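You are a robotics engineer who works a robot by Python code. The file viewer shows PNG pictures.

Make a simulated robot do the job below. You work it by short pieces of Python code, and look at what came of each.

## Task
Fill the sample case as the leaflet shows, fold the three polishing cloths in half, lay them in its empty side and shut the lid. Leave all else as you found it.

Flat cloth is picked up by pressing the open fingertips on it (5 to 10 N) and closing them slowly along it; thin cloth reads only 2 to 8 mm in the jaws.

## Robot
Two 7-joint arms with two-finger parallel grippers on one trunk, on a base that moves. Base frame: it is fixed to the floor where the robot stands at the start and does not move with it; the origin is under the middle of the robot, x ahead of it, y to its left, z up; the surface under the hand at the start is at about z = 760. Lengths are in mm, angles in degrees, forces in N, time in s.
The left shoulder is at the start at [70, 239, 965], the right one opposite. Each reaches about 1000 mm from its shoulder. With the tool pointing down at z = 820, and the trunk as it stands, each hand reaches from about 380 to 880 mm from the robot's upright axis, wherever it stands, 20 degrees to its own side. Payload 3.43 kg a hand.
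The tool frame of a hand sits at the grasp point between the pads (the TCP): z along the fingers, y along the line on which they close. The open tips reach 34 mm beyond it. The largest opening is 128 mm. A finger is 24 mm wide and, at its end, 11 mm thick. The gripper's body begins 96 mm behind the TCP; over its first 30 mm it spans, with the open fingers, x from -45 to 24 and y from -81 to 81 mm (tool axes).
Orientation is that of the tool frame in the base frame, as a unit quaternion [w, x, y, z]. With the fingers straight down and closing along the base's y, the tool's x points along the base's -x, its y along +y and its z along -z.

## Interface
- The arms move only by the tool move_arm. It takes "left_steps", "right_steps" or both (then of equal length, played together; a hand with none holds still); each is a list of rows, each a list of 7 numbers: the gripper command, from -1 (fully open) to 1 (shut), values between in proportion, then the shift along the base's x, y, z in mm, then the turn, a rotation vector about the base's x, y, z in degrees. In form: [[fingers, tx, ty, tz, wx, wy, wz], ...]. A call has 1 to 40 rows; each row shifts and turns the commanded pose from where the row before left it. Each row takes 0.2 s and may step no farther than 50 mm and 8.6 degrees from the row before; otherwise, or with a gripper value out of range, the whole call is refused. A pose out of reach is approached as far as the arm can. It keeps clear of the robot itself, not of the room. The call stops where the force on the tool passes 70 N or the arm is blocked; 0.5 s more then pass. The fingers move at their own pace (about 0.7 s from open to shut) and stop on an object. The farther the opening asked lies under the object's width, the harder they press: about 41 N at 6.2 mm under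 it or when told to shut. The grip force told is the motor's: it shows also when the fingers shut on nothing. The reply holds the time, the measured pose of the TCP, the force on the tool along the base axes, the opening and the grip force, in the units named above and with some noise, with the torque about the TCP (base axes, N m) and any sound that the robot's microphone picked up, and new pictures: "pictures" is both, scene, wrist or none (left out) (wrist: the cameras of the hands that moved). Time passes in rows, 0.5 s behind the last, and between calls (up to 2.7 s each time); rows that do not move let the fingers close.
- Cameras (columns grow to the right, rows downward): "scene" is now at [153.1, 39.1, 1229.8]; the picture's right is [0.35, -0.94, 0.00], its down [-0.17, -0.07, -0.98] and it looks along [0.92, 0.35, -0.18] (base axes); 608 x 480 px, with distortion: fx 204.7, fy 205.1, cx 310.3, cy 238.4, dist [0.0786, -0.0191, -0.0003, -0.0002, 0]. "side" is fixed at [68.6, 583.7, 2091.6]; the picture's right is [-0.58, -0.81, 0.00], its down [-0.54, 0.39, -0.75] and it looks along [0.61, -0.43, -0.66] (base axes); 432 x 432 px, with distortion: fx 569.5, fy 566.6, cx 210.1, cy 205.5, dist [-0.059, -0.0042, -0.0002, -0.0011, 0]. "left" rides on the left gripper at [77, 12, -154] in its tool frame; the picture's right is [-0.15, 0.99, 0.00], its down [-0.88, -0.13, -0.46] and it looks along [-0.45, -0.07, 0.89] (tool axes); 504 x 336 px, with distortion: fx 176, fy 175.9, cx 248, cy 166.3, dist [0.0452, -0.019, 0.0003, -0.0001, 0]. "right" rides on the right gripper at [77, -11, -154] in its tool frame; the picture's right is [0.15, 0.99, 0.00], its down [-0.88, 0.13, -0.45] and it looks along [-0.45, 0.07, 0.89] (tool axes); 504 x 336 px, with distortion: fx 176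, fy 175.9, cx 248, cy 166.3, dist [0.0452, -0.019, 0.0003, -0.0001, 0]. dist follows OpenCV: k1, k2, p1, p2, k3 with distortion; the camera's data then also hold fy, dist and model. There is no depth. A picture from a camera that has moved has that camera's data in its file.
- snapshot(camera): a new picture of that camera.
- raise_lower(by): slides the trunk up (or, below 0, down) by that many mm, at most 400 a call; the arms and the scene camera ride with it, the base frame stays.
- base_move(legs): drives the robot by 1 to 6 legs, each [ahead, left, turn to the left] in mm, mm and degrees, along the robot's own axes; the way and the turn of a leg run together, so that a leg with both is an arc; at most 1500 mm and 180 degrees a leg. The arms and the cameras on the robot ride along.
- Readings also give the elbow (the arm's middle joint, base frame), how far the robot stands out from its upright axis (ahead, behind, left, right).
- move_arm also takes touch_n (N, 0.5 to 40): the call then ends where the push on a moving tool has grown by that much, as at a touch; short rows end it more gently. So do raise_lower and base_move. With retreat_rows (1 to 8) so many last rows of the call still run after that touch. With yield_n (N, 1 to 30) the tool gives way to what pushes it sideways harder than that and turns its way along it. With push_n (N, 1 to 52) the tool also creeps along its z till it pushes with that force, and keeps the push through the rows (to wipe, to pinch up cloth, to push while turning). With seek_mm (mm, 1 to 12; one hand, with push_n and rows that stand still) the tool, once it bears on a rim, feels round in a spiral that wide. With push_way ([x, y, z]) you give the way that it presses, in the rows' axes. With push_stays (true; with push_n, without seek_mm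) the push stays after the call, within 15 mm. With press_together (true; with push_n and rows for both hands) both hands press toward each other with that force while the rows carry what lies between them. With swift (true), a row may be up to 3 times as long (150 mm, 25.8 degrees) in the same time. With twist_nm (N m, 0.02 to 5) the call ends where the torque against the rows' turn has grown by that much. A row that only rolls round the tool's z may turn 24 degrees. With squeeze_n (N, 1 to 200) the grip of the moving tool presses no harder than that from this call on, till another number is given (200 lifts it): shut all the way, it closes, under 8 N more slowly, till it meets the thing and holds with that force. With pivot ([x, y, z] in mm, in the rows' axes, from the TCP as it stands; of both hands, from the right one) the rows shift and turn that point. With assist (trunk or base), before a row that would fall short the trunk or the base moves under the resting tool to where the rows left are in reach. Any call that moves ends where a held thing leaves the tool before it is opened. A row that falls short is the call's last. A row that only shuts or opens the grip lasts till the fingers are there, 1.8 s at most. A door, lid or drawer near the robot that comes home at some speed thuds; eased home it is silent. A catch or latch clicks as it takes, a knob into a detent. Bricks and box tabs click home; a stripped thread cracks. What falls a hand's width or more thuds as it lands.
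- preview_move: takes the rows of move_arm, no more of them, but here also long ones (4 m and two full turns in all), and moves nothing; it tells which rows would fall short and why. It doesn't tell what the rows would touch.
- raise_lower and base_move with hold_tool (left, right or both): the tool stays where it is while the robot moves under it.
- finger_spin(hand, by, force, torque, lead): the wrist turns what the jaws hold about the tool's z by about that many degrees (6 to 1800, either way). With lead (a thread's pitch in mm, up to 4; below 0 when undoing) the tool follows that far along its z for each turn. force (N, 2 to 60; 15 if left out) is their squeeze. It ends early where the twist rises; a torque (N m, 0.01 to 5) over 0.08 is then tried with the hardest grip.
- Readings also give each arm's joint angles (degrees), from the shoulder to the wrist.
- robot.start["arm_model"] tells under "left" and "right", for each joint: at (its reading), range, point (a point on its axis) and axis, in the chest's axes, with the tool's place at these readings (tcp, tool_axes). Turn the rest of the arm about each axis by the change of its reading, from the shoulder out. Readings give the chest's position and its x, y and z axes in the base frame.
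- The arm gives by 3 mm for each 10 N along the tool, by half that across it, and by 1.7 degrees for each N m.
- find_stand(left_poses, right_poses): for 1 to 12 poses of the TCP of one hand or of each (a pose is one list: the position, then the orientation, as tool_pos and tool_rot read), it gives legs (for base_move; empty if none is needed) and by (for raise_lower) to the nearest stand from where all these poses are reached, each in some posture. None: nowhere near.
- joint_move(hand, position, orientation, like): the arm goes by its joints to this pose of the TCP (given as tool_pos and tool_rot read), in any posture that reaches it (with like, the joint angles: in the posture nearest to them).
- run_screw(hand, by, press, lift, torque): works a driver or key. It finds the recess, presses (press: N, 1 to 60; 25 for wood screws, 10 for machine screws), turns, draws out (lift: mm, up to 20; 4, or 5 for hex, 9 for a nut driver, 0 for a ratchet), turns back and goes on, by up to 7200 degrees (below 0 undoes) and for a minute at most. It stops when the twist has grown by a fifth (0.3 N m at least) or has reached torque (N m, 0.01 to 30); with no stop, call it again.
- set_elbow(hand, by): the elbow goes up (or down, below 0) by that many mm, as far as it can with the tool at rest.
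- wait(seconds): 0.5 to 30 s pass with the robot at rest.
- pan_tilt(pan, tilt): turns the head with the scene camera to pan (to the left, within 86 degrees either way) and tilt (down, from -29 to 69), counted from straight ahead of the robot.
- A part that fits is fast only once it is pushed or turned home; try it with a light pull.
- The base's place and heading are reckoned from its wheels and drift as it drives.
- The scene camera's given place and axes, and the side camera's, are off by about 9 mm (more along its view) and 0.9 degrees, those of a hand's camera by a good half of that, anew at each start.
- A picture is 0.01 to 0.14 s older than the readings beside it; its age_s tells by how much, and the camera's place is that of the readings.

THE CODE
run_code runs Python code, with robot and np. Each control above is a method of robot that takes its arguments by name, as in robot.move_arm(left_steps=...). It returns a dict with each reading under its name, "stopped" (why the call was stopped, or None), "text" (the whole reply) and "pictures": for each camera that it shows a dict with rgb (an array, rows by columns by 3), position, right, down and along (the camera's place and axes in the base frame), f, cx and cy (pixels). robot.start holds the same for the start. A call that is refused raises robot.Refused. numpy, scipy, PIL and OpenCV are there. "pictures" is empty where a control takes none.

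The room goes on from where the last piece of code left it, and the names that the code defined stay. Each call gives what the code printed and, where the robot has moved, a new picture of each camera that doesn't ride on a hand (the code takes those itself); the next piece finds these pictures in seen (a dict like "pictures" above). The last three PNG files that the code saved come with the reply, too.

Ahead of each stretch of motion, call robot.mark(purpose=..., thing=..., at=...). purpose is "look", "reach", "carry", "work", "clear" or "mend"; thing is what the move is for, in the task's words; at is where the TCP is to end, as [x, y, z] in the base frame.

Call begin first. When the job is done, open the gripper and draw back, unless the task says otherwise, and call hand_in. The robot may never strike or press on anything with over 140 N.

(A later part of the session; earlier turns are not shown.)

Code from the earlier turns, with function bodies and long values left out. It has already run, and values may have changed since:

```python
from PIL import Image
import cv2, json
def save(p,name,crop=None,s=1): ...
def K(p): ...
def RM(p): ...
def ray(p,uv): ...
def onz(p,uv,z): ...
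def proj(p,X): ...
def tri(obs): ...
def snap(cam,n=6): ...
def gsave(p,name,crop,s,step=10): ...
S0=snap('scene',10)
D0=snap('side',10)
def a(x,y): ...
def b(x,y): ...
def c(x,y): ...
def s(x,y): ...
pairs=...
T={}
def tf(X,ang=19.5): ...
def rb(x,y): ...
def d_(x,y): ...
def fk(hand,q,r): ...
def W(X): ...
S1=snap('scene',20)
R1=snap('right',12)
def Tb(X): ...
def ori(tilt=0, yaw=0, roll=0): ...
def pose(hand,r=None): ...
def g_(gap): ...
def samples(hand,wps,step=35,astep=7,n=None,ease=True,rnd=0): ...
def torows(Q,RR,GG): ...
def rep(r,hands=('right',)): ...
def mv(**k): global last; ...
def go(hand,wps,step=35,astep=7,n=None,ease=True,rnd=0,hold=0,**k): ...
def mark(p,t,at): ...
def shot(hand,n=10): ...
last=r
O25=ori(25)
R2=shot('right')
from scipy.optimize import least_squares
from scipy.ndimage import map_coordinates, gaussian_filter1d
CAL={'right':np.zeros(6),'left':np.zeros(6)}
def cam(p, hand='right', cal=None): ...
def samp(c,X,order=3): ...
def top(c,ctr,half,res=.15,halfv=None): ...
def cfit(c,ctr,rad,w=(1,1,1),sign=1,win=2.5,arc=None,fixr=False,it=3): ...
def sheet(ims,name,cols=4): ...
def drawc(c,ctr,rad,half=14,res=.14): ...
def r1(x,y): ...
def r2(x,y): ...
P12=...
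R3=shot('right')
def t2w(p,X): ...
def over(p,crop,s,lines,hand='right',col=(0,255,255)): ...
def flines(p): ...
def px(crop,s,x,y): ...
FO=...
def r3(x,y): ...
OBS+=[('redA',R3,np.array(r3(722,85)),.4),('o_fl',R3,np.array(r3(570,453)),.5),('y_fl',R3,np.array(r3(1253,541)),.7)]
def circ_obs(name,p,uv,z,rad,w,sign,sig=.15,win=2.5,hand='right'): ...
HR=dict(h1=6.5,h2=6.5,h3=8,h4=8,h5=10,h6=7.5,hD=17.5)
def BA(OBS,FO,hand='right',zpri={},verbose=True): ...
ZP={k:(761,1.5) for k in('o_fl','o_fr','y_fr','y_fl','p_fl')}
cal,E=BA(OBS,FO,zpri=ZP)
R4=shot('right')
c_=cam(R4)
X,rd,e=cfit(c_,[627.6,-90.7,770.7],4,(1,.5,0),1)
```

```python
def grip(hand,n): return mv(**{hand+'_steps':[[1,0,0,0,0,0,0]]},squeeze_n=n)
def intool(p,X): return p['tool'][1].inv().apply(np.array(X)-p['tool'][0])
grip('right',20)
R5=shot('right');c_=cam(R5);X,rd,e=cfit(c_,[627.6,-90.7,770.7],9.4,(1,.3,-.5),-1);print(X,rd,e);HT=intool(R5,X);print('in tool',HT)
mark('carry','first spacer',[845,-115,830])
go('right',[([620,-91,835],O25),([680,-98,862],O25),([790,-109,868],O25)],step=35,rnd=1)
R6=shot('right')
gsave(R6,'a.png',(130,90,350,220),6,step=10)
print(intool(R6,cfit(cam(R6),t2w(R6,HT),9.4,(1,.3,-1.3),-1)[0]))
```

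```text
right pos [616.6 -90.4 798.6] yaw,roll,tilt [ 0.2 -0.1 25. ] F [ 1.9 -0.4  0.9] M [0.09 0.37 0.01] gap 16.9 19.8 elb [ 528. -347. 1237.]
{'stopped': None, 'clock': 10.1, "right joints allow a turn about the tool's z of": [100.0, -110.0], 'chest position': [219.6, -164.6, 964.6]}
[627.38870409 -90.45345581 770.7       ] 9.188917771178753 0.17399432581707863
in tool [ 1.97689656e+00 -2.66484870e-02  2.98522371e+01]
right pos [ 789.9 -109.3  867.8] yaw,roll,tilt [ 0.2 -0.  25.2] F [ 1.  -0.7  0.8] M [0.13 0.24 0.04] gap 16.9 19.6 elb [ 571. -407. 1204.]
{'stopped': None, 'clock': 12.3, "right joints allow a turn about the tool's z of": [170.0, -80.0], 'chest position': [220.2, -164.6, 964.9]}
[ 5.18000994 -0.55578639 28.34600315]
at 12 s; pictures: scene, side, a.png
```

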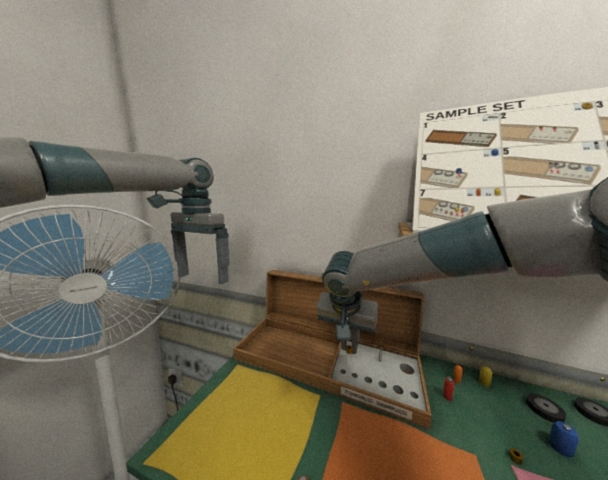

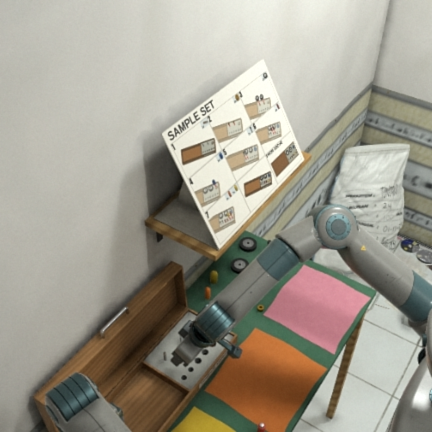

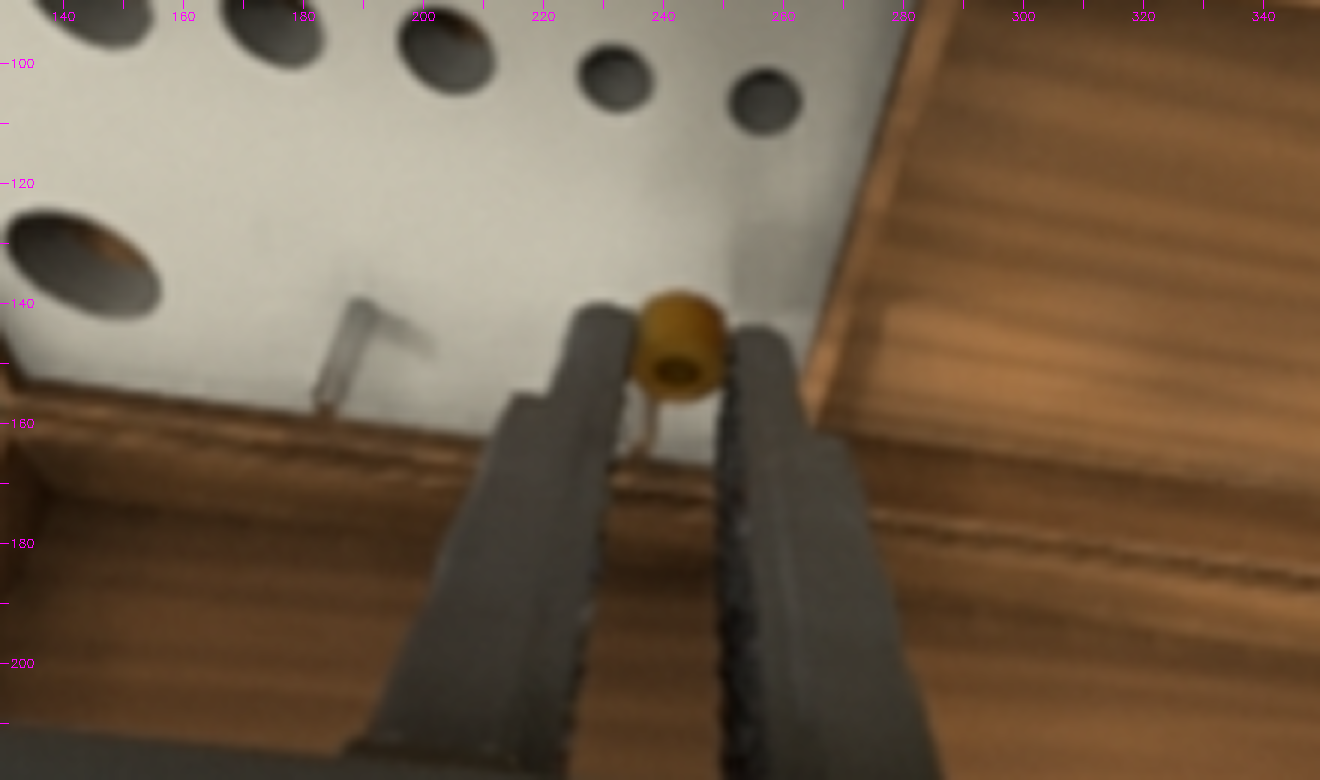

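```python
go('right',[([844.5,-115.3,866],O25)],step=25)
R7=shot('right',16)
gsave(R7,'a.png',(150,90,300,170),8,step=10)
for p in (R6,R7):
    c_=cam(p)
    for k in HR:
        X=E[k] if k in E else np.array([779.7,-195.5,784.5])
        uv=proj(c_,X)
        if 15<uv[0]<490 and 12<uv[1]<200: OBS.append(circ_obs(k,p,uv,784.6,HR[k]+.3,(1,1,1),1,.15,2.5))
OBS.append(circ_obs('h4',R1,r1(679,453),784.6,8.3,(1,1,1),1,.25))
cal,E=BA(OBS,FO,zpri=ZP);CAL['right']=cal
print(fk('right',last['right_joint angles'],last)[0][3:6].round(), Tb(fk('right',last['right_joint angles'],last)[0]).round())
```

```text
right pos [ 844.6 -115.5  865.7] yaw,roll,tilt [-0.2  0.3 25.1] F [ 0.9 -0.5  0.5] M [0.11 0.21 0.02] gap 16.9 19.0 elb [ 589. -407. 1175.]
{'stopped': None, 'clock': 14.0, "right joints allow a turn about the tool's z of": [200.0, -70.0], 'chest position': [220.2, -164.6, 964.8]}
h1 [779.18 -98.54 784.6 ] 7.37 0.1
h2 [ 779.42 -128.48  784.6 ] 7.33 0.1
h3 [ 779.6  -161.48  784.6 ] 9.23 0.05
h4 [ 779.83 -194.45  784.6 ] 9.29 0.1
h5 [ 780.03 -228.41  784.6 ] 11.32 0.05
h6 [ 780.24 -261.34  784.6 ] 8.32 0.1
hD [ 854.04 -251.85  784.6 ] 17.09 0.1
h1 [779.32 -98.23 784.6 ] 7.43 0.05
h2 [ 779.53 -128.3   784.6 ] 7.38 0.05
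h3 [ 779.67 -161.36  784.6 ] 9.44 0.05
h4 [ 779.91 -194.32  784.6 ] 9.41 0.05
h5 [ 780.06 -228.28  784.6 ] 11.43 0.05
h6 [ 780.35 -261.23  784.6 ] 8.43 0.1
hD [ 854.18 -251.83  784.6 ] 17.14 0.1
h4 [ 779.34 -195.7   784.6 ] 8.29 0.1
cal [-0.06 -0.54  0.24  5.65  0.67  3.98  1.06 -0.05] sd [0.14 0.12 0.13 0.49 0.64 1.12 0.28 0.65] cost 11.8
fingers [[-0.2, -0.1], [-0.0, 0.1], [-1.0, 0.4], [-0.4, -0.3], [0.1, -0.2], [0.6, -0.3], [-0.1, 0.2], [0.2, 0.0], [0.5, -0.2], [0.1, 0.8]]
blue [ 796.4 -513.7  806.2] [[-0.1, -0.1], [0.1, 0.1]]
h1 [779.  -98.7 784.9] [[0.1, 0.1], [0.1, -0.0], [0.0, -0.0], [0.0, 0.0], [-0.0, -0.0]]
h2 [ 779.4 -128.7  784.8] [[0.0, 0.0], [-0.0, -0.0], [-0.0, 0.0], [0.0, -0.0]]
h3 [ 779.6 -161.7  784.9] [[0.0, -0.1], [-0.0, -0.0], [-0.0, 0.0], [0.0, 0.0]]
h4 [ 780.  -194.6  784.7] [[-0.0, 0.0], [0.0, -0.0], [-0.0, 0.1]]
h5 [ 780.4 -228.6  784.6] [[0.1, 0.0], [0.0, -0.0], [0.0, -0.0], [-0.0, 0.0]]
h6 [ 780.8 -261.8  784.3] [[-0.0, 0.0], [0.0, 0.1], [-0.0, -0.1], [0.0, -0.0], [-0.0, -0.0]]
hD [ 854.8 -252.1  784.4] [[-0.1, -0.0], [0.0, 0.1], [-0.0, -0.0], [0.0, 0.0]]
o_fl [ 721.5 -109.   761.3] [[-0.1, -0.1], [0.0, 0.3], [0.0, -0.2]]
o_fr [ 719.6 -358.8  761. ] [[-0.0, -0.0], [0.0, 0.0]]
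p_fl [ 724.9 -410.5  761. ] [[0.0, 0.0], [-0.0, -0.0]]
pin1 [ 855.7 -114.2  813.3] [[-0.0, -0.0], [0.0, 0.0]]
pin2 [ 857.4 -186.   812.5] [[0.0, 0.0], [-0.0, -0.0]]
redA [538.5 -89.4 810. ] [[0.3, 0.3], [0.0, -0.1], [-0.1, -0.0]]
redB [ 831.5 -338.9  807.5] [[0.3, 0.2], [-0.2, -0.1]]
spA [627.7 -90.4 770.5] [[-0.1, -0.0], [-0.0, -0.0], [0.0, 0.0]]
spB [ 743.  -424.3  769.5] [[-0.0, -0.0], [0.0, 0.0]]
vG [ 844.4 -643.3  805.4] [[0.0, 0.0], [-0.0, -0.0]]
w2 [ 917.6 -633.2  764.6] [[0.1, 0.1], [-0.1, -0.0]]
y_fl [718.2 190.8 761.2] [[0.3, -0.0], [0.1, 0.1], [-0.4, -0.2]]
y_fr [716.4 -58.  760.7] [[0.1, -0.1], [-0.1, 0.1]]
[[ 691. -186. 1175.]
 [ 723.  -79. 1159.]
 [ 738.  136. 1082.]] [[ 220. -393.  965.]
 [ 220. -470.  965.]
 [ 329. -459. 1033.]
 [ 589. -406. 1175.]
 [ 655. -316. 1159.]
 [ 741. -118. 1082.]
 [ 764. -118. 1032.]
 [ 841. -117.  869.]]
at 14 s; pictures: scene, side, a.png
```

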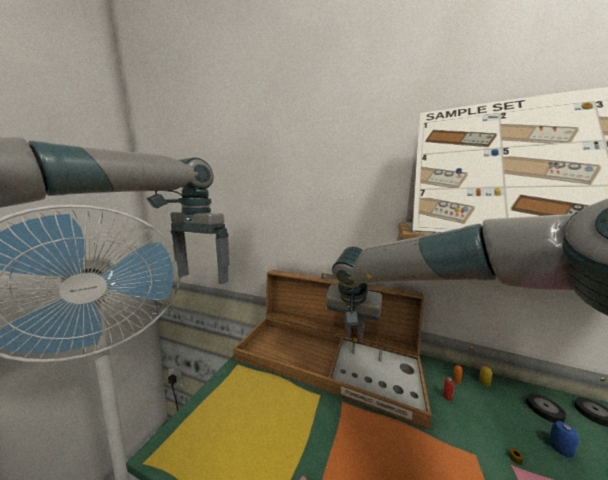

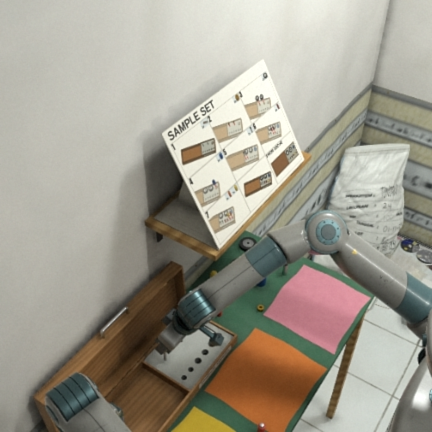

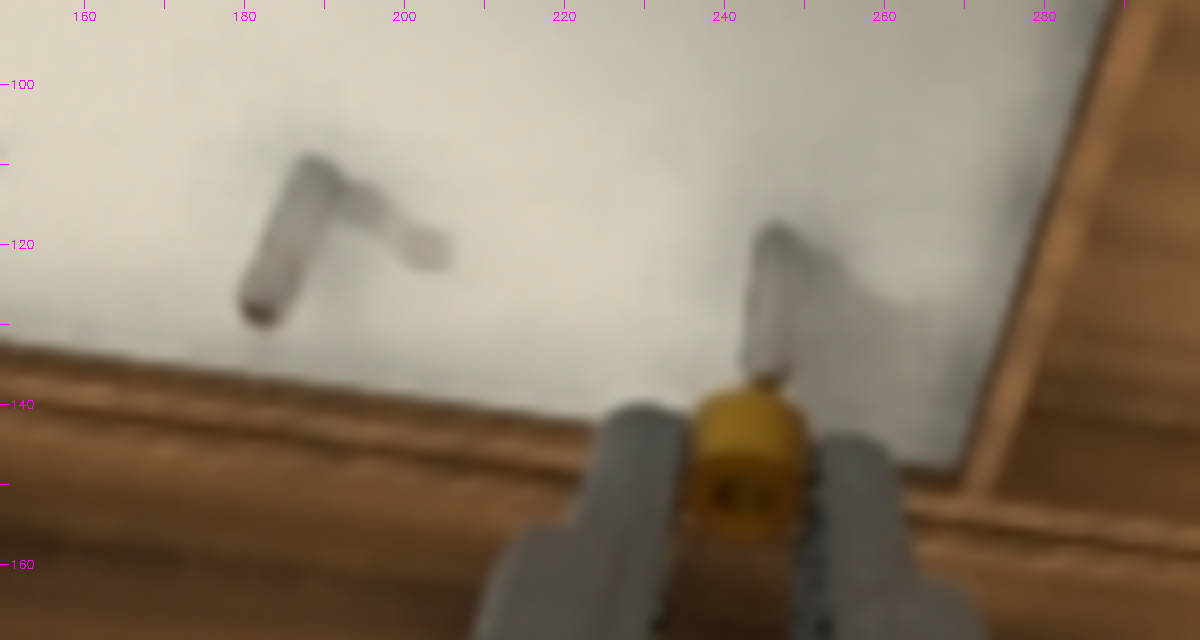

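```python
def cylsil(c_,u,v,r,z0,z1,parts='sbt',zs=None,n=14):
    o=c_['position'];d=np.array([o[0]-u,o[1]-v]);D=np.linalg.norm(d);a0=np.arctan2(d[1],d[0]);da=np.arccos(min(r/D,1))
    P=[];Q=[];e=.3
    def add(A,z,dz=0): P.append([u+r*np.cos(A),v+r*np.sin(A),z]);Q.append([u+(r+e)*np.cos(A),v+(r+e)*np.sin(A),z])
    zz=np.linspace(*(zs or (z0+.15*(z1-z0),z1-.15*(z1-z0))),n)
    if 's' in parts or 'l' in parts:
        for z in zz: add(a0-da,z)
    if 's' in parts or 'r' in parts:
        for z in zz: add(a0+da,z)
    if 'b' in parts:
        for A in np.linspace(a0-da*.75,a0+da*.75,n): add(A,z0)
    if 't' in parts:
        for A in np.linspace(a0+np.pi-1.1,a0+np.pi+1.1,n): add(A,z1)
    return np.array(P),np.array(Q)
def edges(c_,P,Q,win=2.,w=None):
    p=proj(c_,P).reshape(-1,2);q=proj(c_,Q).reshape(-1,2);nn=q-p
    t=np.gradient(p,axis=0);ok=np.linalg.norm(t,axis=1)
    # normal from neighbours where they are near
    N=nn/np.linalg.norm(nn,axis=1)[:,None]
    for i in range(len(p)):
        cand=[p[j]-p[i] for j in(i-1,i+1) if 0<=j<len(p)];tt=min(cand,key=np.linalg.norm);m=np.array([-tt[1],tt[0]])/np.linalg.norm(tt);N[i]=m*np.sign(m@nn[i])
    ss=np.arange(-win,win+.01,.1);U=p[:,None]+N[:,None]*ss[None,:,None];im=c_['rgb'].astype(float)
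    I=np.stack([map_coordinates(im[...,k],[U[...,1],U[...,0]],order=3,mode='nearest') for k in range(3)],-1)
    G=gaussian_filter1d(I,3,axis=1,order=1,mode='nearest');G=np.linalg.norm(G,axis=2) if w is None else G@np.array(w,float)
    j=G.argmax(1);good=(j>0)&(j<len(ss)-1)
    return p+N*ss[j][:,None],N,good
def cylfit(views,x0,free=(0,1,2),win=2.,w=None,it=4,show=None,s=8,hand='right'):
    # views: (picture, parts, zs)
    x=np.array(x0,float);free=list(free);cs=[cam(v[0],hand) for v in views]
    for _ in range(it):
        ED=[edges(c_,*cylsil(c_,*x,v[1],v[2]),win,w) for c_,v in zip(cs,views)]
        def res(y):
            xx=x.copy();xx[free]=y
            return np.r_[np.concatenate([(((proj(c_,cylsil(c_,*xx,v[1],v[2])[0])-e[0])*e[1]).sum(1))[e[2]] for c_,v,e in zip(cs,views,ED)]),(y-np.array(x0,float)[free])*.02]
        f=least_squares(res,x[free],loss='soft_l1',f_scale=.2);x[free]=f.x
    if show is not None:
        for c_,v in zip(cs,views):
            P=cylsil(c_,*x,'sbt',(x[3],x[4]))[0];uv=proj(c_,P);lo=np.maximum(uv.min(0)-8,0).astype(int);hi=(uv.max(0)+8).astype(int)
            show.append(over(v[0],(lo[0],lo[1],hi[0],hi[1]),s,[[q] for q in P],hand))
    return x.round(2),round(float(np.median(np.abs(f.fun))),2)
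ims=[]
print(cylfit([(R7,'sb',(788,806)),(R2,'s',(788,803))],[855.5,-114.2,3.3,784.7,815],w=(1,1,1),show=ims,s=10))
print(cylfit([(R7,'sbt',(795,810)),(R6,'sb',(792,805)),(R2,'s',(788,803))],[856,-186,3.3,784.6,815],free=(0,1,2,4),w=(1,1,1),show=ims,s=10))
sheet(ims,'a.png',5)
for p in (R4,R5,R6,R7):
    c_=cam(p);X,rd,e=cfit(c_,t2w(p,HT),4,(1,.5,0),1);print(intool(p,X).round(2),rd,e)
```

```text
(array([ 853.85, -113.9 ,    4.06,  784.7 ,  815.  ]), 0.11)
(array([ 854.42, -186.07,    3.84,  784.6 ,  815.06]), 0.1)
[ 2.75 -0.5  29.49] 3.737823043290566 0.0568886363545944
[ 2.09 -0.15 29.8 ] 3.6717581256043608 0.05247965190003079
[ 2.07 -0.15 29.81] 4.0966969307322465 0.0534184256506931
[ 1.7  -0.06 29.98] 4.261106601495941 0.10292617559886352
at 14 s; pictures: a.png
```

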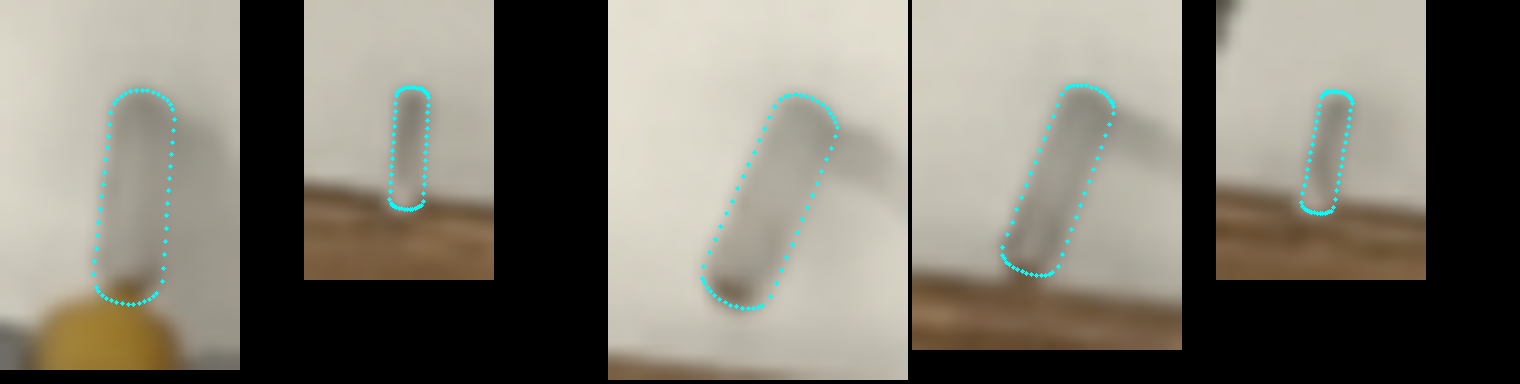

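```python
HT=np.array([2.0,-.15,29.8]);off=O25.apply(HT);PIN1=np.array([853.6,-114.0]);PIN2=np.array([854.3,-186.0])
tg=PIN1-off[:2];print(tg)
go('right',[([*tg,858],O25)],step=6)
p,R=pose('right');print('axis err',(p+R.apply(HT))[:2]-PIN1)
go('right',[([*tg,824],O25)],step=4,ease=False,touch_n=5)
p,R=pose('right');print('axis err',(p+R.apply(HT))[:2]-PIN1)
R8=shot('right');gsave(R8,'a.png',(150,100,300,180),8,step=10)
```

```text
[ 842.81859137 -113.85      ]
right pos [ 843.1 -113.8  858.6] yaw,roll,tilt [-0.3  0.1 24.6] F [ 1.  -0.4  0.7] M [0.07 0.24 0.01] gap 16.9 19.5 elb [ 591. -404. 1171.]
{'stopped': None, 'clock': 15.1, "right joints allow a turn about the tool's z of": [200.0, -70.0], 'chest position': [220.2, -164.6, 964.8]}
axis err [ 0.04523468 -0.02346225]
right pos [ 843.2 -113.6  824.6] yaw,roll,tilt [ 0.2  0.2 25. ] F [ 1.1 -0.6  1.9] M [0.08 0.2  0.01] gap 16.9 19.1 elb [ 597. -400. 1160.]
{'stopped': None, 'clock': 17.3, "right joints allow a turn about the tool's z of": [200.0, -70.0], 'chest position': [220.2, -164.6, 965.8]}
axis err [0.43319212 0.40704186]
at 17 s; pictures: scene, side, a.png
```

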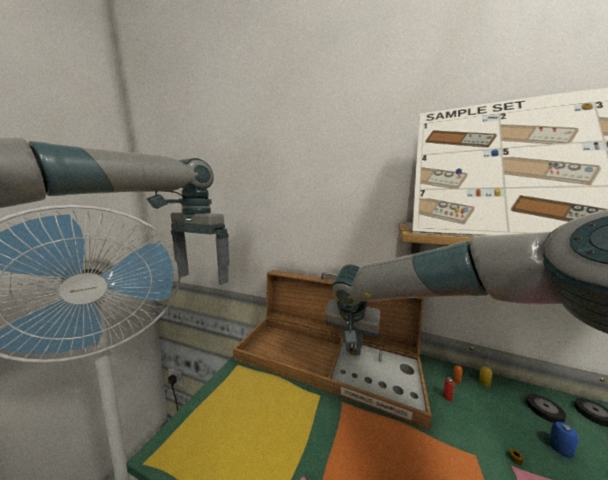

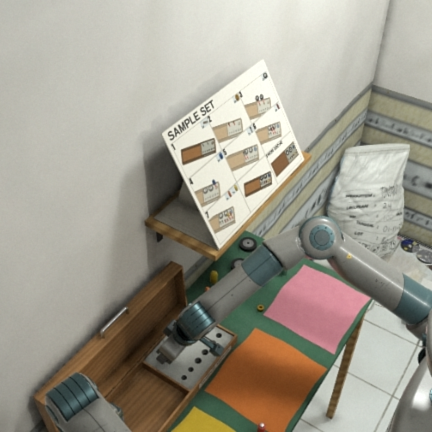

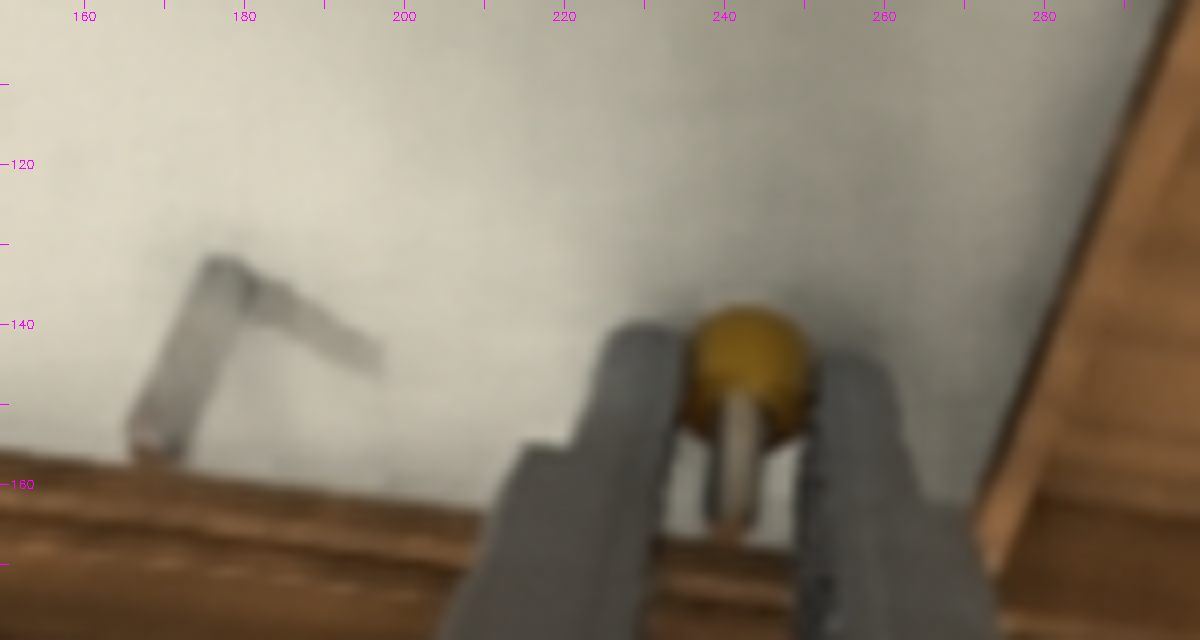

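```python
def release(hand,gap): return mv(**{hand+'_steps':[[g_(gap),0,0,0,0,0,0]]})
mark('clear','first spacer',[822,-116,860])
release('right',28)
mark('reach','second spacer',[732.5,-424.3,798])
go('right',[([822,-116,862],O25),([770,-260,864],O25),([729,-410,850],O25),([728,-424.3,826],O25)],step=38,rnd=1)
R9=shot('right');gsave(R9,'a.png',(60,90,440,230),3.5,step=20)
c_=cam(R9);print(cfit(c_,[743,-424.3,770.3],4,(1,.5,0),1),cfit(c_,[743,-424.3,770.3],9.4,(1,.3,-.5),-1))
```

```text
right pos [ 843.3 -113.5  824.2] yaw,roll,tilt [ 0.4 -0.3 25.2] F [ 1.1 -0.4  2.1] M [0.07 0.36 0.02] gap 27.8 0.1 elb [ 596. -398. 1160.]
{'stopped': None, 'clock': 17.9, "right joints allow a turn about the tool's z of": [200.0, -70.0], 'chest position': [220.2, -164.5, 965.8]}
right pos [ 728.  -425.   825.9] yaw,roll,tilt [-0.1  0.3 24.9] F [1.5 0.3 0.6] M [-0.04  0.3  -0.05] gap 27.8 0.1 elb [ 508. -721. 1160.]
{'stopped': None, 'clock': 21.0, "right joints allow a turn about the tool's z of": [270.0, -80.0], 'chest position': [220.5, -166.2, 965.0]}
(array([ 742.24611854, -423.42129327,  770.3       ]), np.float64(3.8881490123469833), np.float64(0.05185729504321479)) (array([ 742.34943504, -423.41195671,  770.3       ]), np.float64(9.169255896383863), np.float64(0.10484498918165652))
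at 21 s; pictures: scene, side, a.png
```

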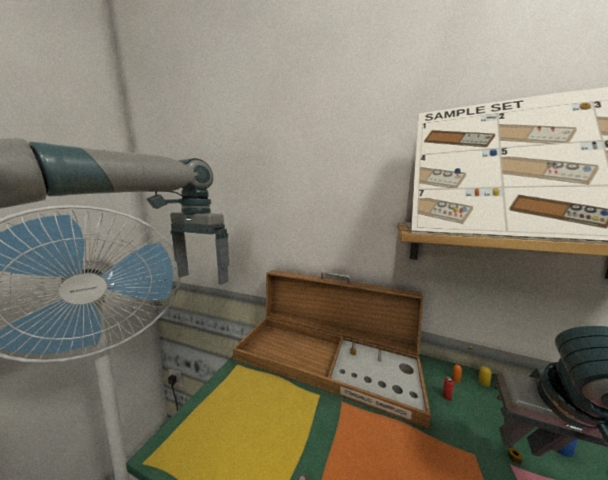

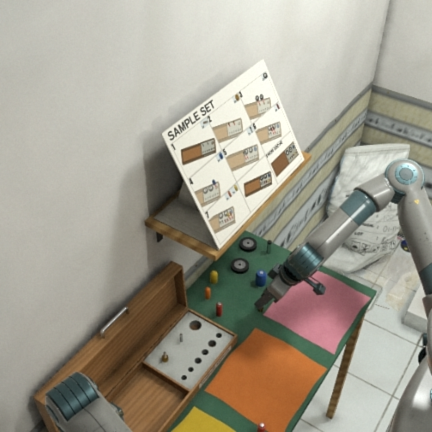

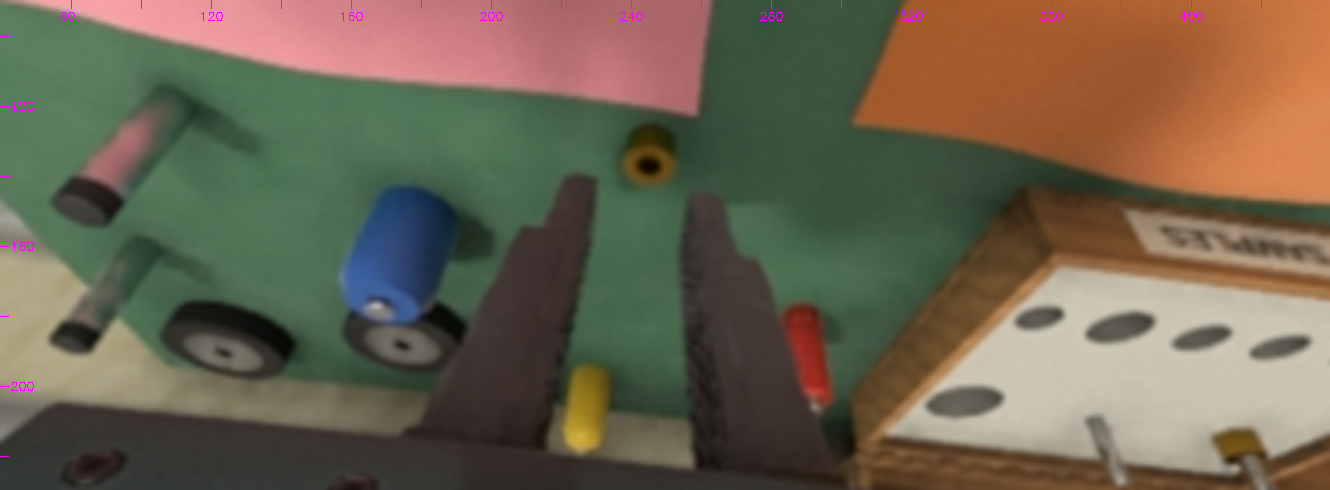

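```python
S2=snap('scene',25);gsave(S2,'b.png',(400,85,608,245),6.5)
go('right',[([731,-423.4,811],O25,27),([731.8,-423.4,798.5],O25,27)],step=12)
grip('right',20)
R10=shot('right');c_=cam(R10);X,rd,e=cfit(c_,[742.3,-423.4,770.4],4,(1,.5,0),1);print(X,rd,e);HT=intool(R10,X);print('in tool',HT)
off=O25.apply(HT);tg=PIN2-off[:2]
mark('carry','second spacer',[*tg,824])
go('right',[([735,-415,845],O25),([765,-290,863],O25),([815,-195,864],O25),([*tg,862],O25)],step=35,rnd=1)
R11=shot('right');gsave(R11,'a.png',(170,100,330,180),7.5,step=10)
print(intool(R11,cfit(cam(R11),t2w(R11,HT),4,(1,.5,0),1)[0]))
print(cylfit([(R11,'sb',(788,803))],[854.3,-186,3.8,784.6,815],w=(1,1,1)))
print(cfit(cam(R11),E['hD'],17,(1,1,1),1),cfit(cam(R11),E['h4'],9.3,(1,1,1),1))
print(Tb(fk('right',last['right_joint angles'],last)[0]).round())
```

```text
right pos [ 731.9 -423.4  798.7] yaw,roll,tilt [-0.2  0.3 24.8] F [ 1.  -0.5  1.3] M [0.1  0.26 0.03] gap 27.8 0.1 elb [ 521. -717. 1145.]
{'stopped': None, 'clock': 22.3, "right joints allow a turn about the tool's z of": [270.0, -80.0], 'chest position': [220.3, -166.0, 964.9]}
right pos [ 731.2 -423.7  799.1] yaw,roll,tilt [-0.2 -0.3 24.9] F [ 0.8 -1.2  2.6] M [0.11 0.14 0.03] gap 16.9 19.6 elb [ 522. -716. 1146.]
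{'stopped': None, 'clock': 23.6, "right joints allow a turn about the tool's z of": [270.0, -80.0], 'chest position': [220.2, -166.1, 965.0]}
[ 741.46847827 -423.93185257  770.4       ] 3.783509853896878 0.07542162598008262
in tool [ 2.78103628 -0.08025161 30.35133807]
right pos [ 844.2 -185.3  861.2] yaw,roll,tilt [ 0.2  0.3 25.3] F [ 1.  -0.1  0.4] M [ 0.05  0.22 -0.01] gap 16.9 19.7 elb [ 602. -487. 1160.]
{'stopped': None, 'clock': 26.2, "right joints allow a turn about the tool's z of": [290.0, -70.0], 'chest position': [220.4, -164.9, 965.3]}
[ 2.51931101  0.11338412 30.47597859]
(array([ 854.23, -185.72,    4.08,  784.6 ,  815.  ]), 0.1)
(array([ 854.69900428, -251.67920677,  784.39312856]), np.float64(17.255845958165555), np.float64(0.10103696511724358)) (array([ 780.04771654, -194.31231818,  784.69508795]), np.float64(9.415258542105027), np.float64(0.049969703495130524))
[[ 220. -394.  966.]
 [ 220. -470.  966.]
 [ 332. -484. 1027.]
 [ 603. -486. 1160.]
 [ 666. -394. 1144.]
 [ 739. -188. 1078.]
 [ 763. -188. 1028.]
 [ 841. -186.  865.]]
at 26 s; pictures: scene, side, b.png, a.png
```

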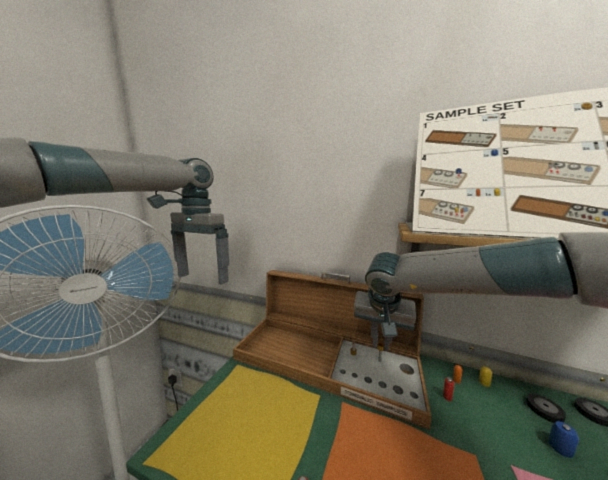

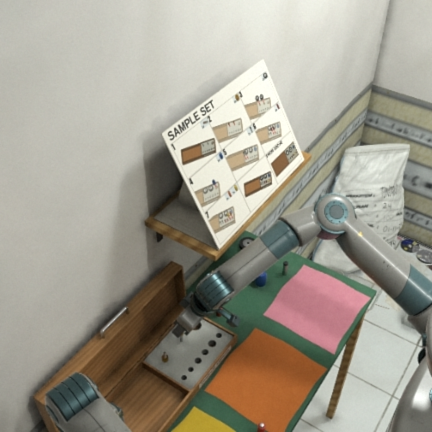

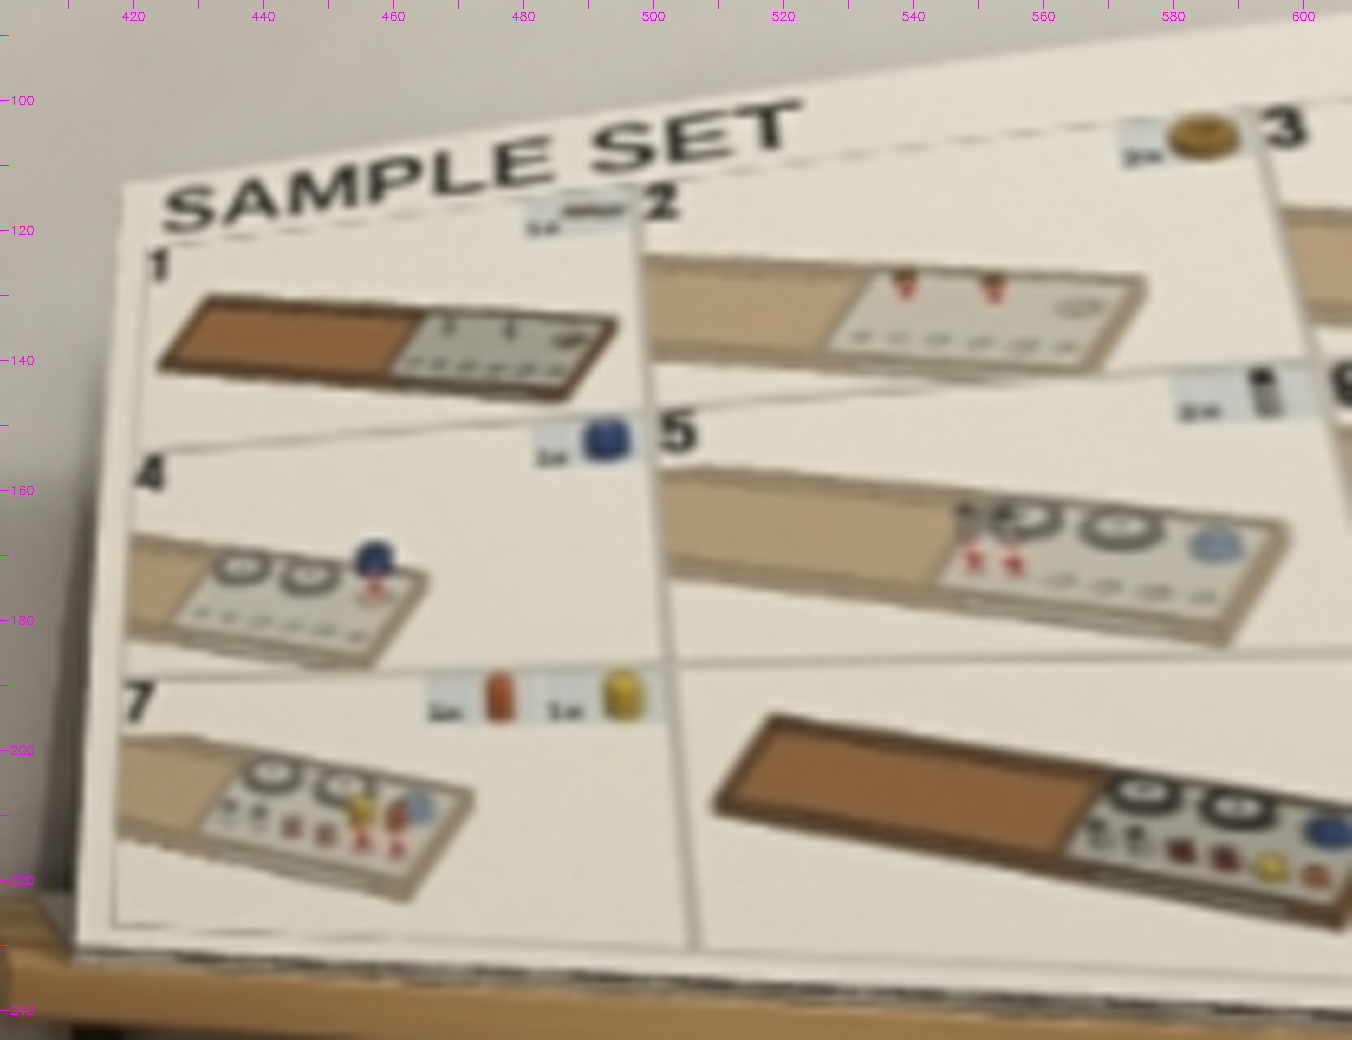

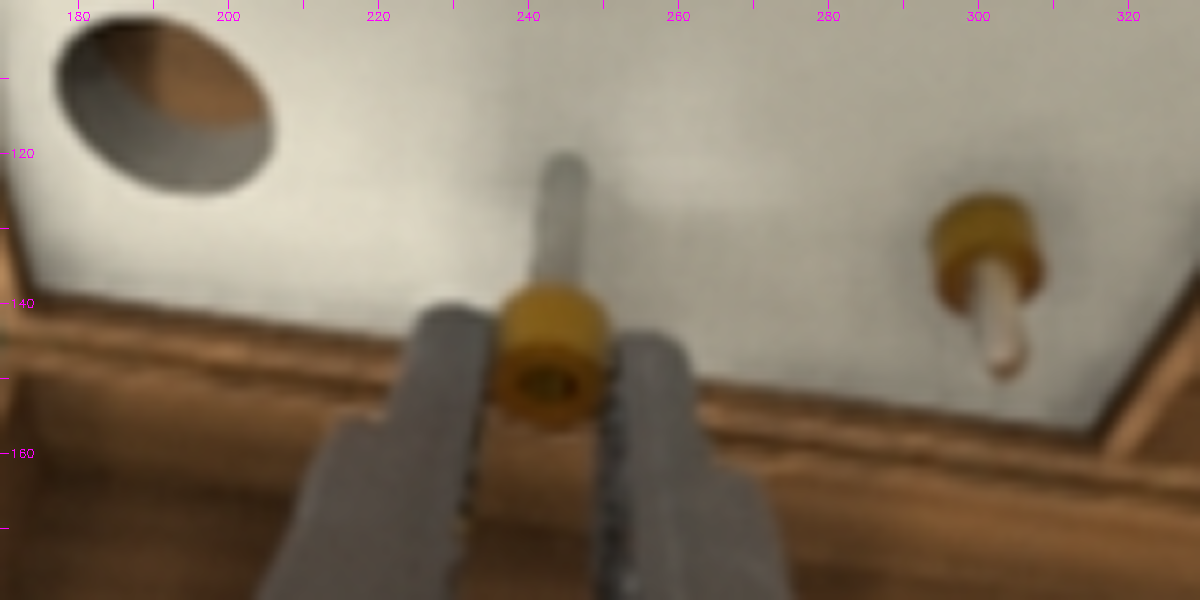

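```python
PIN2=np.array([854.3,-185.75]);tg=PIN2-O25.apply(HT)[:2];print(tg)
go('right',[([*tg,857],O25),([*tg,824.3],O25)],step=4,ease=False,touch_n=5)
p,R=pose('right');print('axis err',(p+R.apply(HT))[:2]-PIN2)
R12=shot('right');gsave(R12,'a.png',(170,100,330,180),7.5,step=10)
# wheels from the earlier views
ims=[]
for p in (R1,R2,R9):
    for X in ([884,-537,772],[912,-632,772]): ims.append(top(cam(p),X,45,.25))
sheet(ims,'b.png',4)
```

```text
[ 843.9934451  -185.66974839]
right pos [ 844.2 -186.4  825.1] yaw,roll,tilt [ 0.1  0.  24.9] F [2.3 0.1 3.2] M [0.01 0.28 0.  ] gap 16.9 19.1 elb [ 610. -483. 1145.]
{'stopped': None, 'clock': 28.9, "right joints allow a turn about the tool's z of": [270.0, -70.0], 'chest position': [220.0, -164.9, 964.6]}
axis err [ 0.14167493 -0.68292919]
at 29 s; pictures: scene, side, a.png, b.png
```

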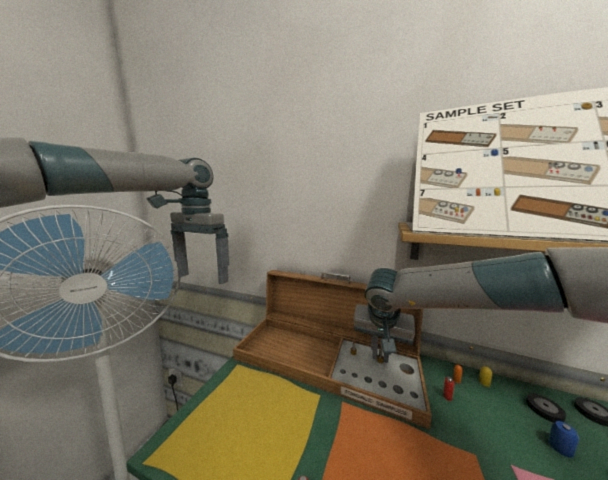

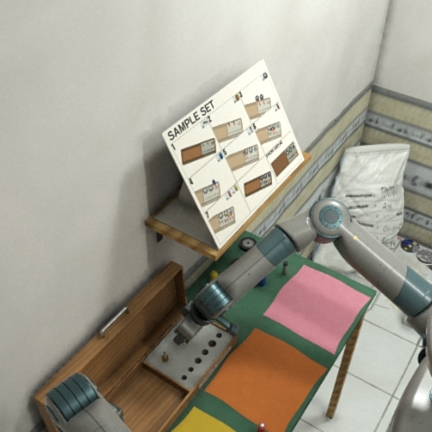

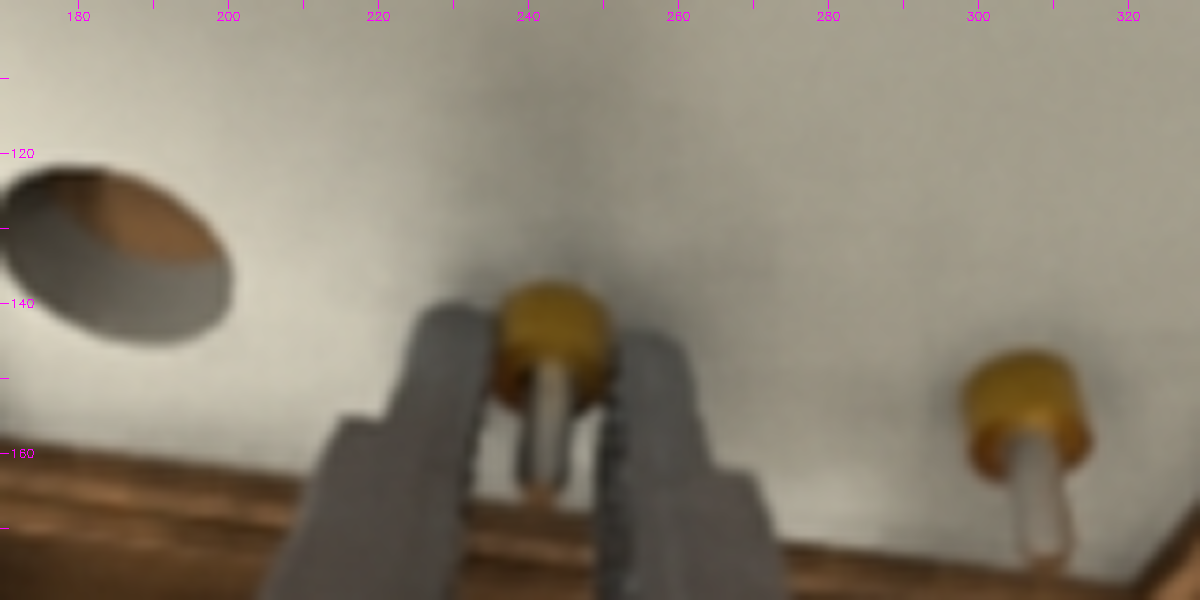

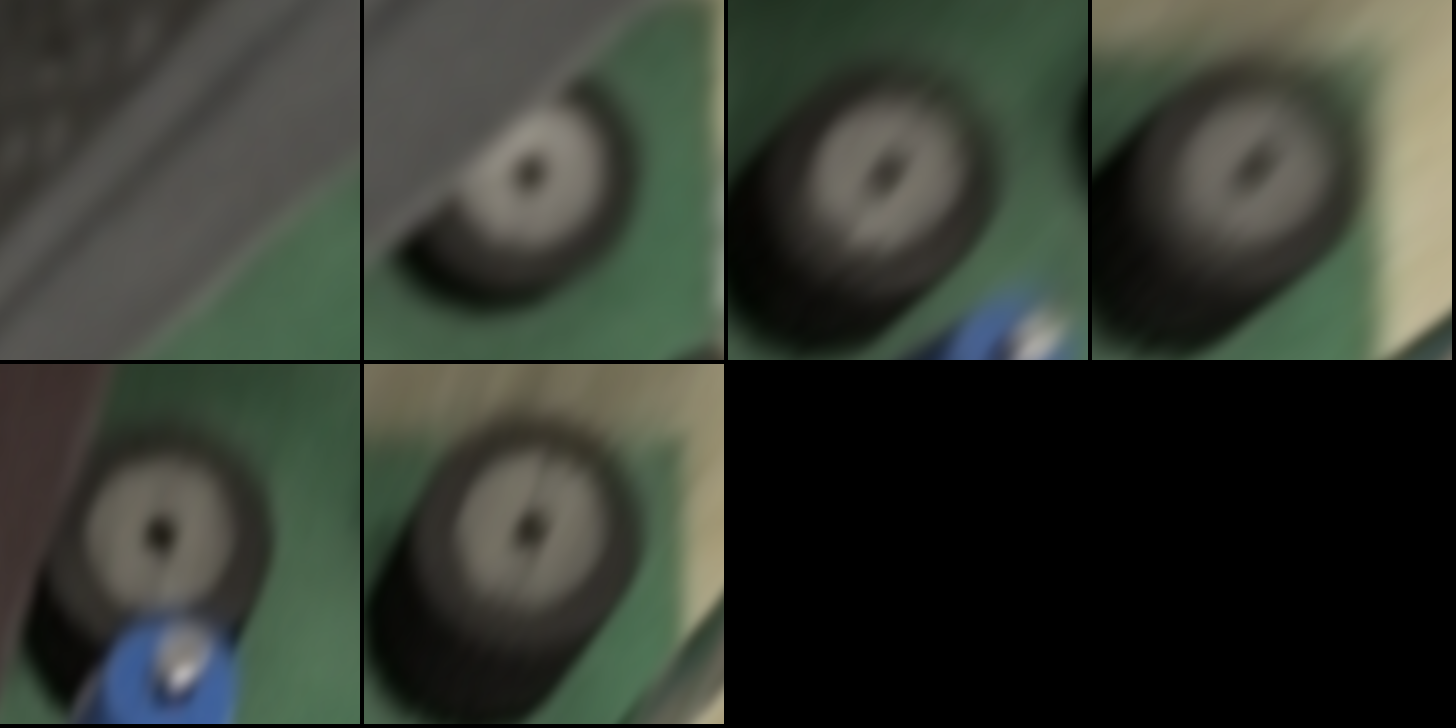

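```python
def c2(x,y): return (300+x/4-.5,320+y/4-.5)
def l2(x,y): return (400+x/6.5-.5,85+y/6.5-.5)
KN={k:E[k] for k in('h1','h2','h3','h4','h5','h6','hD','spA','o_fl','o_fr','p_fl','y_fr','redA','redB','blue')};KN['spB']=np.array([742.3,-423.4,770.4])
al=dict(redA='redA_top',redB='redB_top',blue='blue_top')
ob0=[(k,pairs[al.get(k,k)][0]) for k in KN];obD=[(k,pairs[al.get(k,k)][1]) for k in KN]
ob1=[('h1',c2(171,206)),('h2',c2(218,221)),('h3',c2(273,239)),('h4',c2(330,258)),('h5',c2(391,278)),('h6',c2(456,299)),('hD',c2(427,195)),('spA',c2(87,475)),('spB',c2(865,535)),('o_fl',c2(170,326)),('o_fr',c2(706,541)),('p_fl',c2(842,577)),('y_fr',c2(82,301)),('redB',c2(598,235)),('blue',c2(1066,427))]
UN={}
for k in('leaf_tl','leaf_tr','leaf_br','leaf_bl','lid_tr','case_nr','yel','ora','vG','vP','w1','w2'):
    ob0.append((k,pairs[k][0]));obD.append((k,pairs[k][1]));UN[k]=Tb(T[k])
ob1+=[('leaf_tl',l2(122,184)),('leaf_bl',l2(75,950)),('case_nr',c2(523,381)),('w1',c2(984,340)),('w2',c2(1182,354))]
un=list(UN)
def res(x):
    cs=[cam(S0,'s',x[:6]),cam(D0,'d',x[6:12]),cam(S1,'s',x[12:18])];X=dict(KN);X.update(zip(un,x[18:].reshape(-1,3)))
    return np.r_[np.ravel([(proj(c_,X[k])-uv)/.4 for c_,ob in zip(cs,(ob0,obD,ob1)) for k,uv in ob]),x[:18]/np.tile([1,1,1,10,10,10],3)]
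f=least_squares(res,np.r_[np.zeros(18),np.ravel([UN[k] for k in un])],loss='soft_l1');print(f.cost,f.x[:18].reshape(3,6).round(2))
CAL['s0'],CAL['side'],CAL['scene']=f.x[:6],f.x[6:12],f.x[12:18];U=dict(zip(un,f.x[18:].reshape(-1,3)))
for k in un: print(k,U[k].round(1))
def onu(c_,uv,u):
    d=ray(c_,uv);o=c_['position'];return np.squeeze(o+d*((u-o[0])/d[:,0])[:,None])
print(tri([(cam(S0,'s0'),c(1188,627)),(cam(D0,'side'),s(858,580))]))
print(onu(cam(S0,'s0'),[c(1188,627),c(1180,664),c(700,620),c(700,662)],755).round(1))
print(onu(cam(S2,'scene'),[l2(700,975),l2(700,1045),l2(200,960),l2(200,1025)],755).round(1))
S3=snap('scene',8);gsave(S3,'a.png',(340,210,608,350),5)
J=Tb(fk('right',last['right_joint angles'],last)[0]);cs=cam(S3,'scene')
for uv in [(382,270),(430,266),(500,258),(560,250)]:
    d=ray(cs,uv)[0];n_=np.cross(d,J[5]-J[3]);print(uv,abs((J[5]-cs['position'])@n_)/np.linalg.norm(n_))
```

```text
21.066988851431454 [[ 0.22  0.22  0.49 -3.42  3.97  4.  ]
 [-0.46 -0.17 -0.01 -0.76  1.54 -2.73]
 [ 0.05  0.46  0.29  1.52  4.79  4.73]]
leaf_tl [ 911.9 -229.  1424. ]
leaf_tr [ 914.9 -648.1 1421.9]
leaf_br [ 765.2 -647.2 1164.9]
leaf_bl [ 763.  -229.9 1163.3]
lid_tr [ 916.1 -282.4  962.9]
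case_nr [ 736.1 -287.   792.5]
yel [ 917.4 -435.9  801.5]
ora [ 894.8 -370.4  804.4]
vG [ 842.6 -638.8  810.8]
vP [ 755.4 -588.8  809.4]
w1 [ 885.3 -532.3  770.1]
w2 [ 914.8 -628.6  770.6]
(array([ 760.4, -683.1, 1157.9]), [[-0.3, 0.1], [0.2, -0.1]])
[[ 755.  -677.8 1158.7]
 [ 755.  -678.2 1142.2]
 [ 755.  -477.9 1160.8]
 [ 755.  -481.  1141.5]]
[[ 755.  -370.3 1165.2]
 [ 755.  -372.7 1147. ]
 [ 755.  -262.5 1162.9]
 [ 755.  -264.3 1143.7]]
(382, 270) 38.23602156333009
(430, 266) 40.44824730017275
(500, 258) 45.94010988906948
(560, 250) 50.50981226285258
at 29 s; pictures: a.png
```

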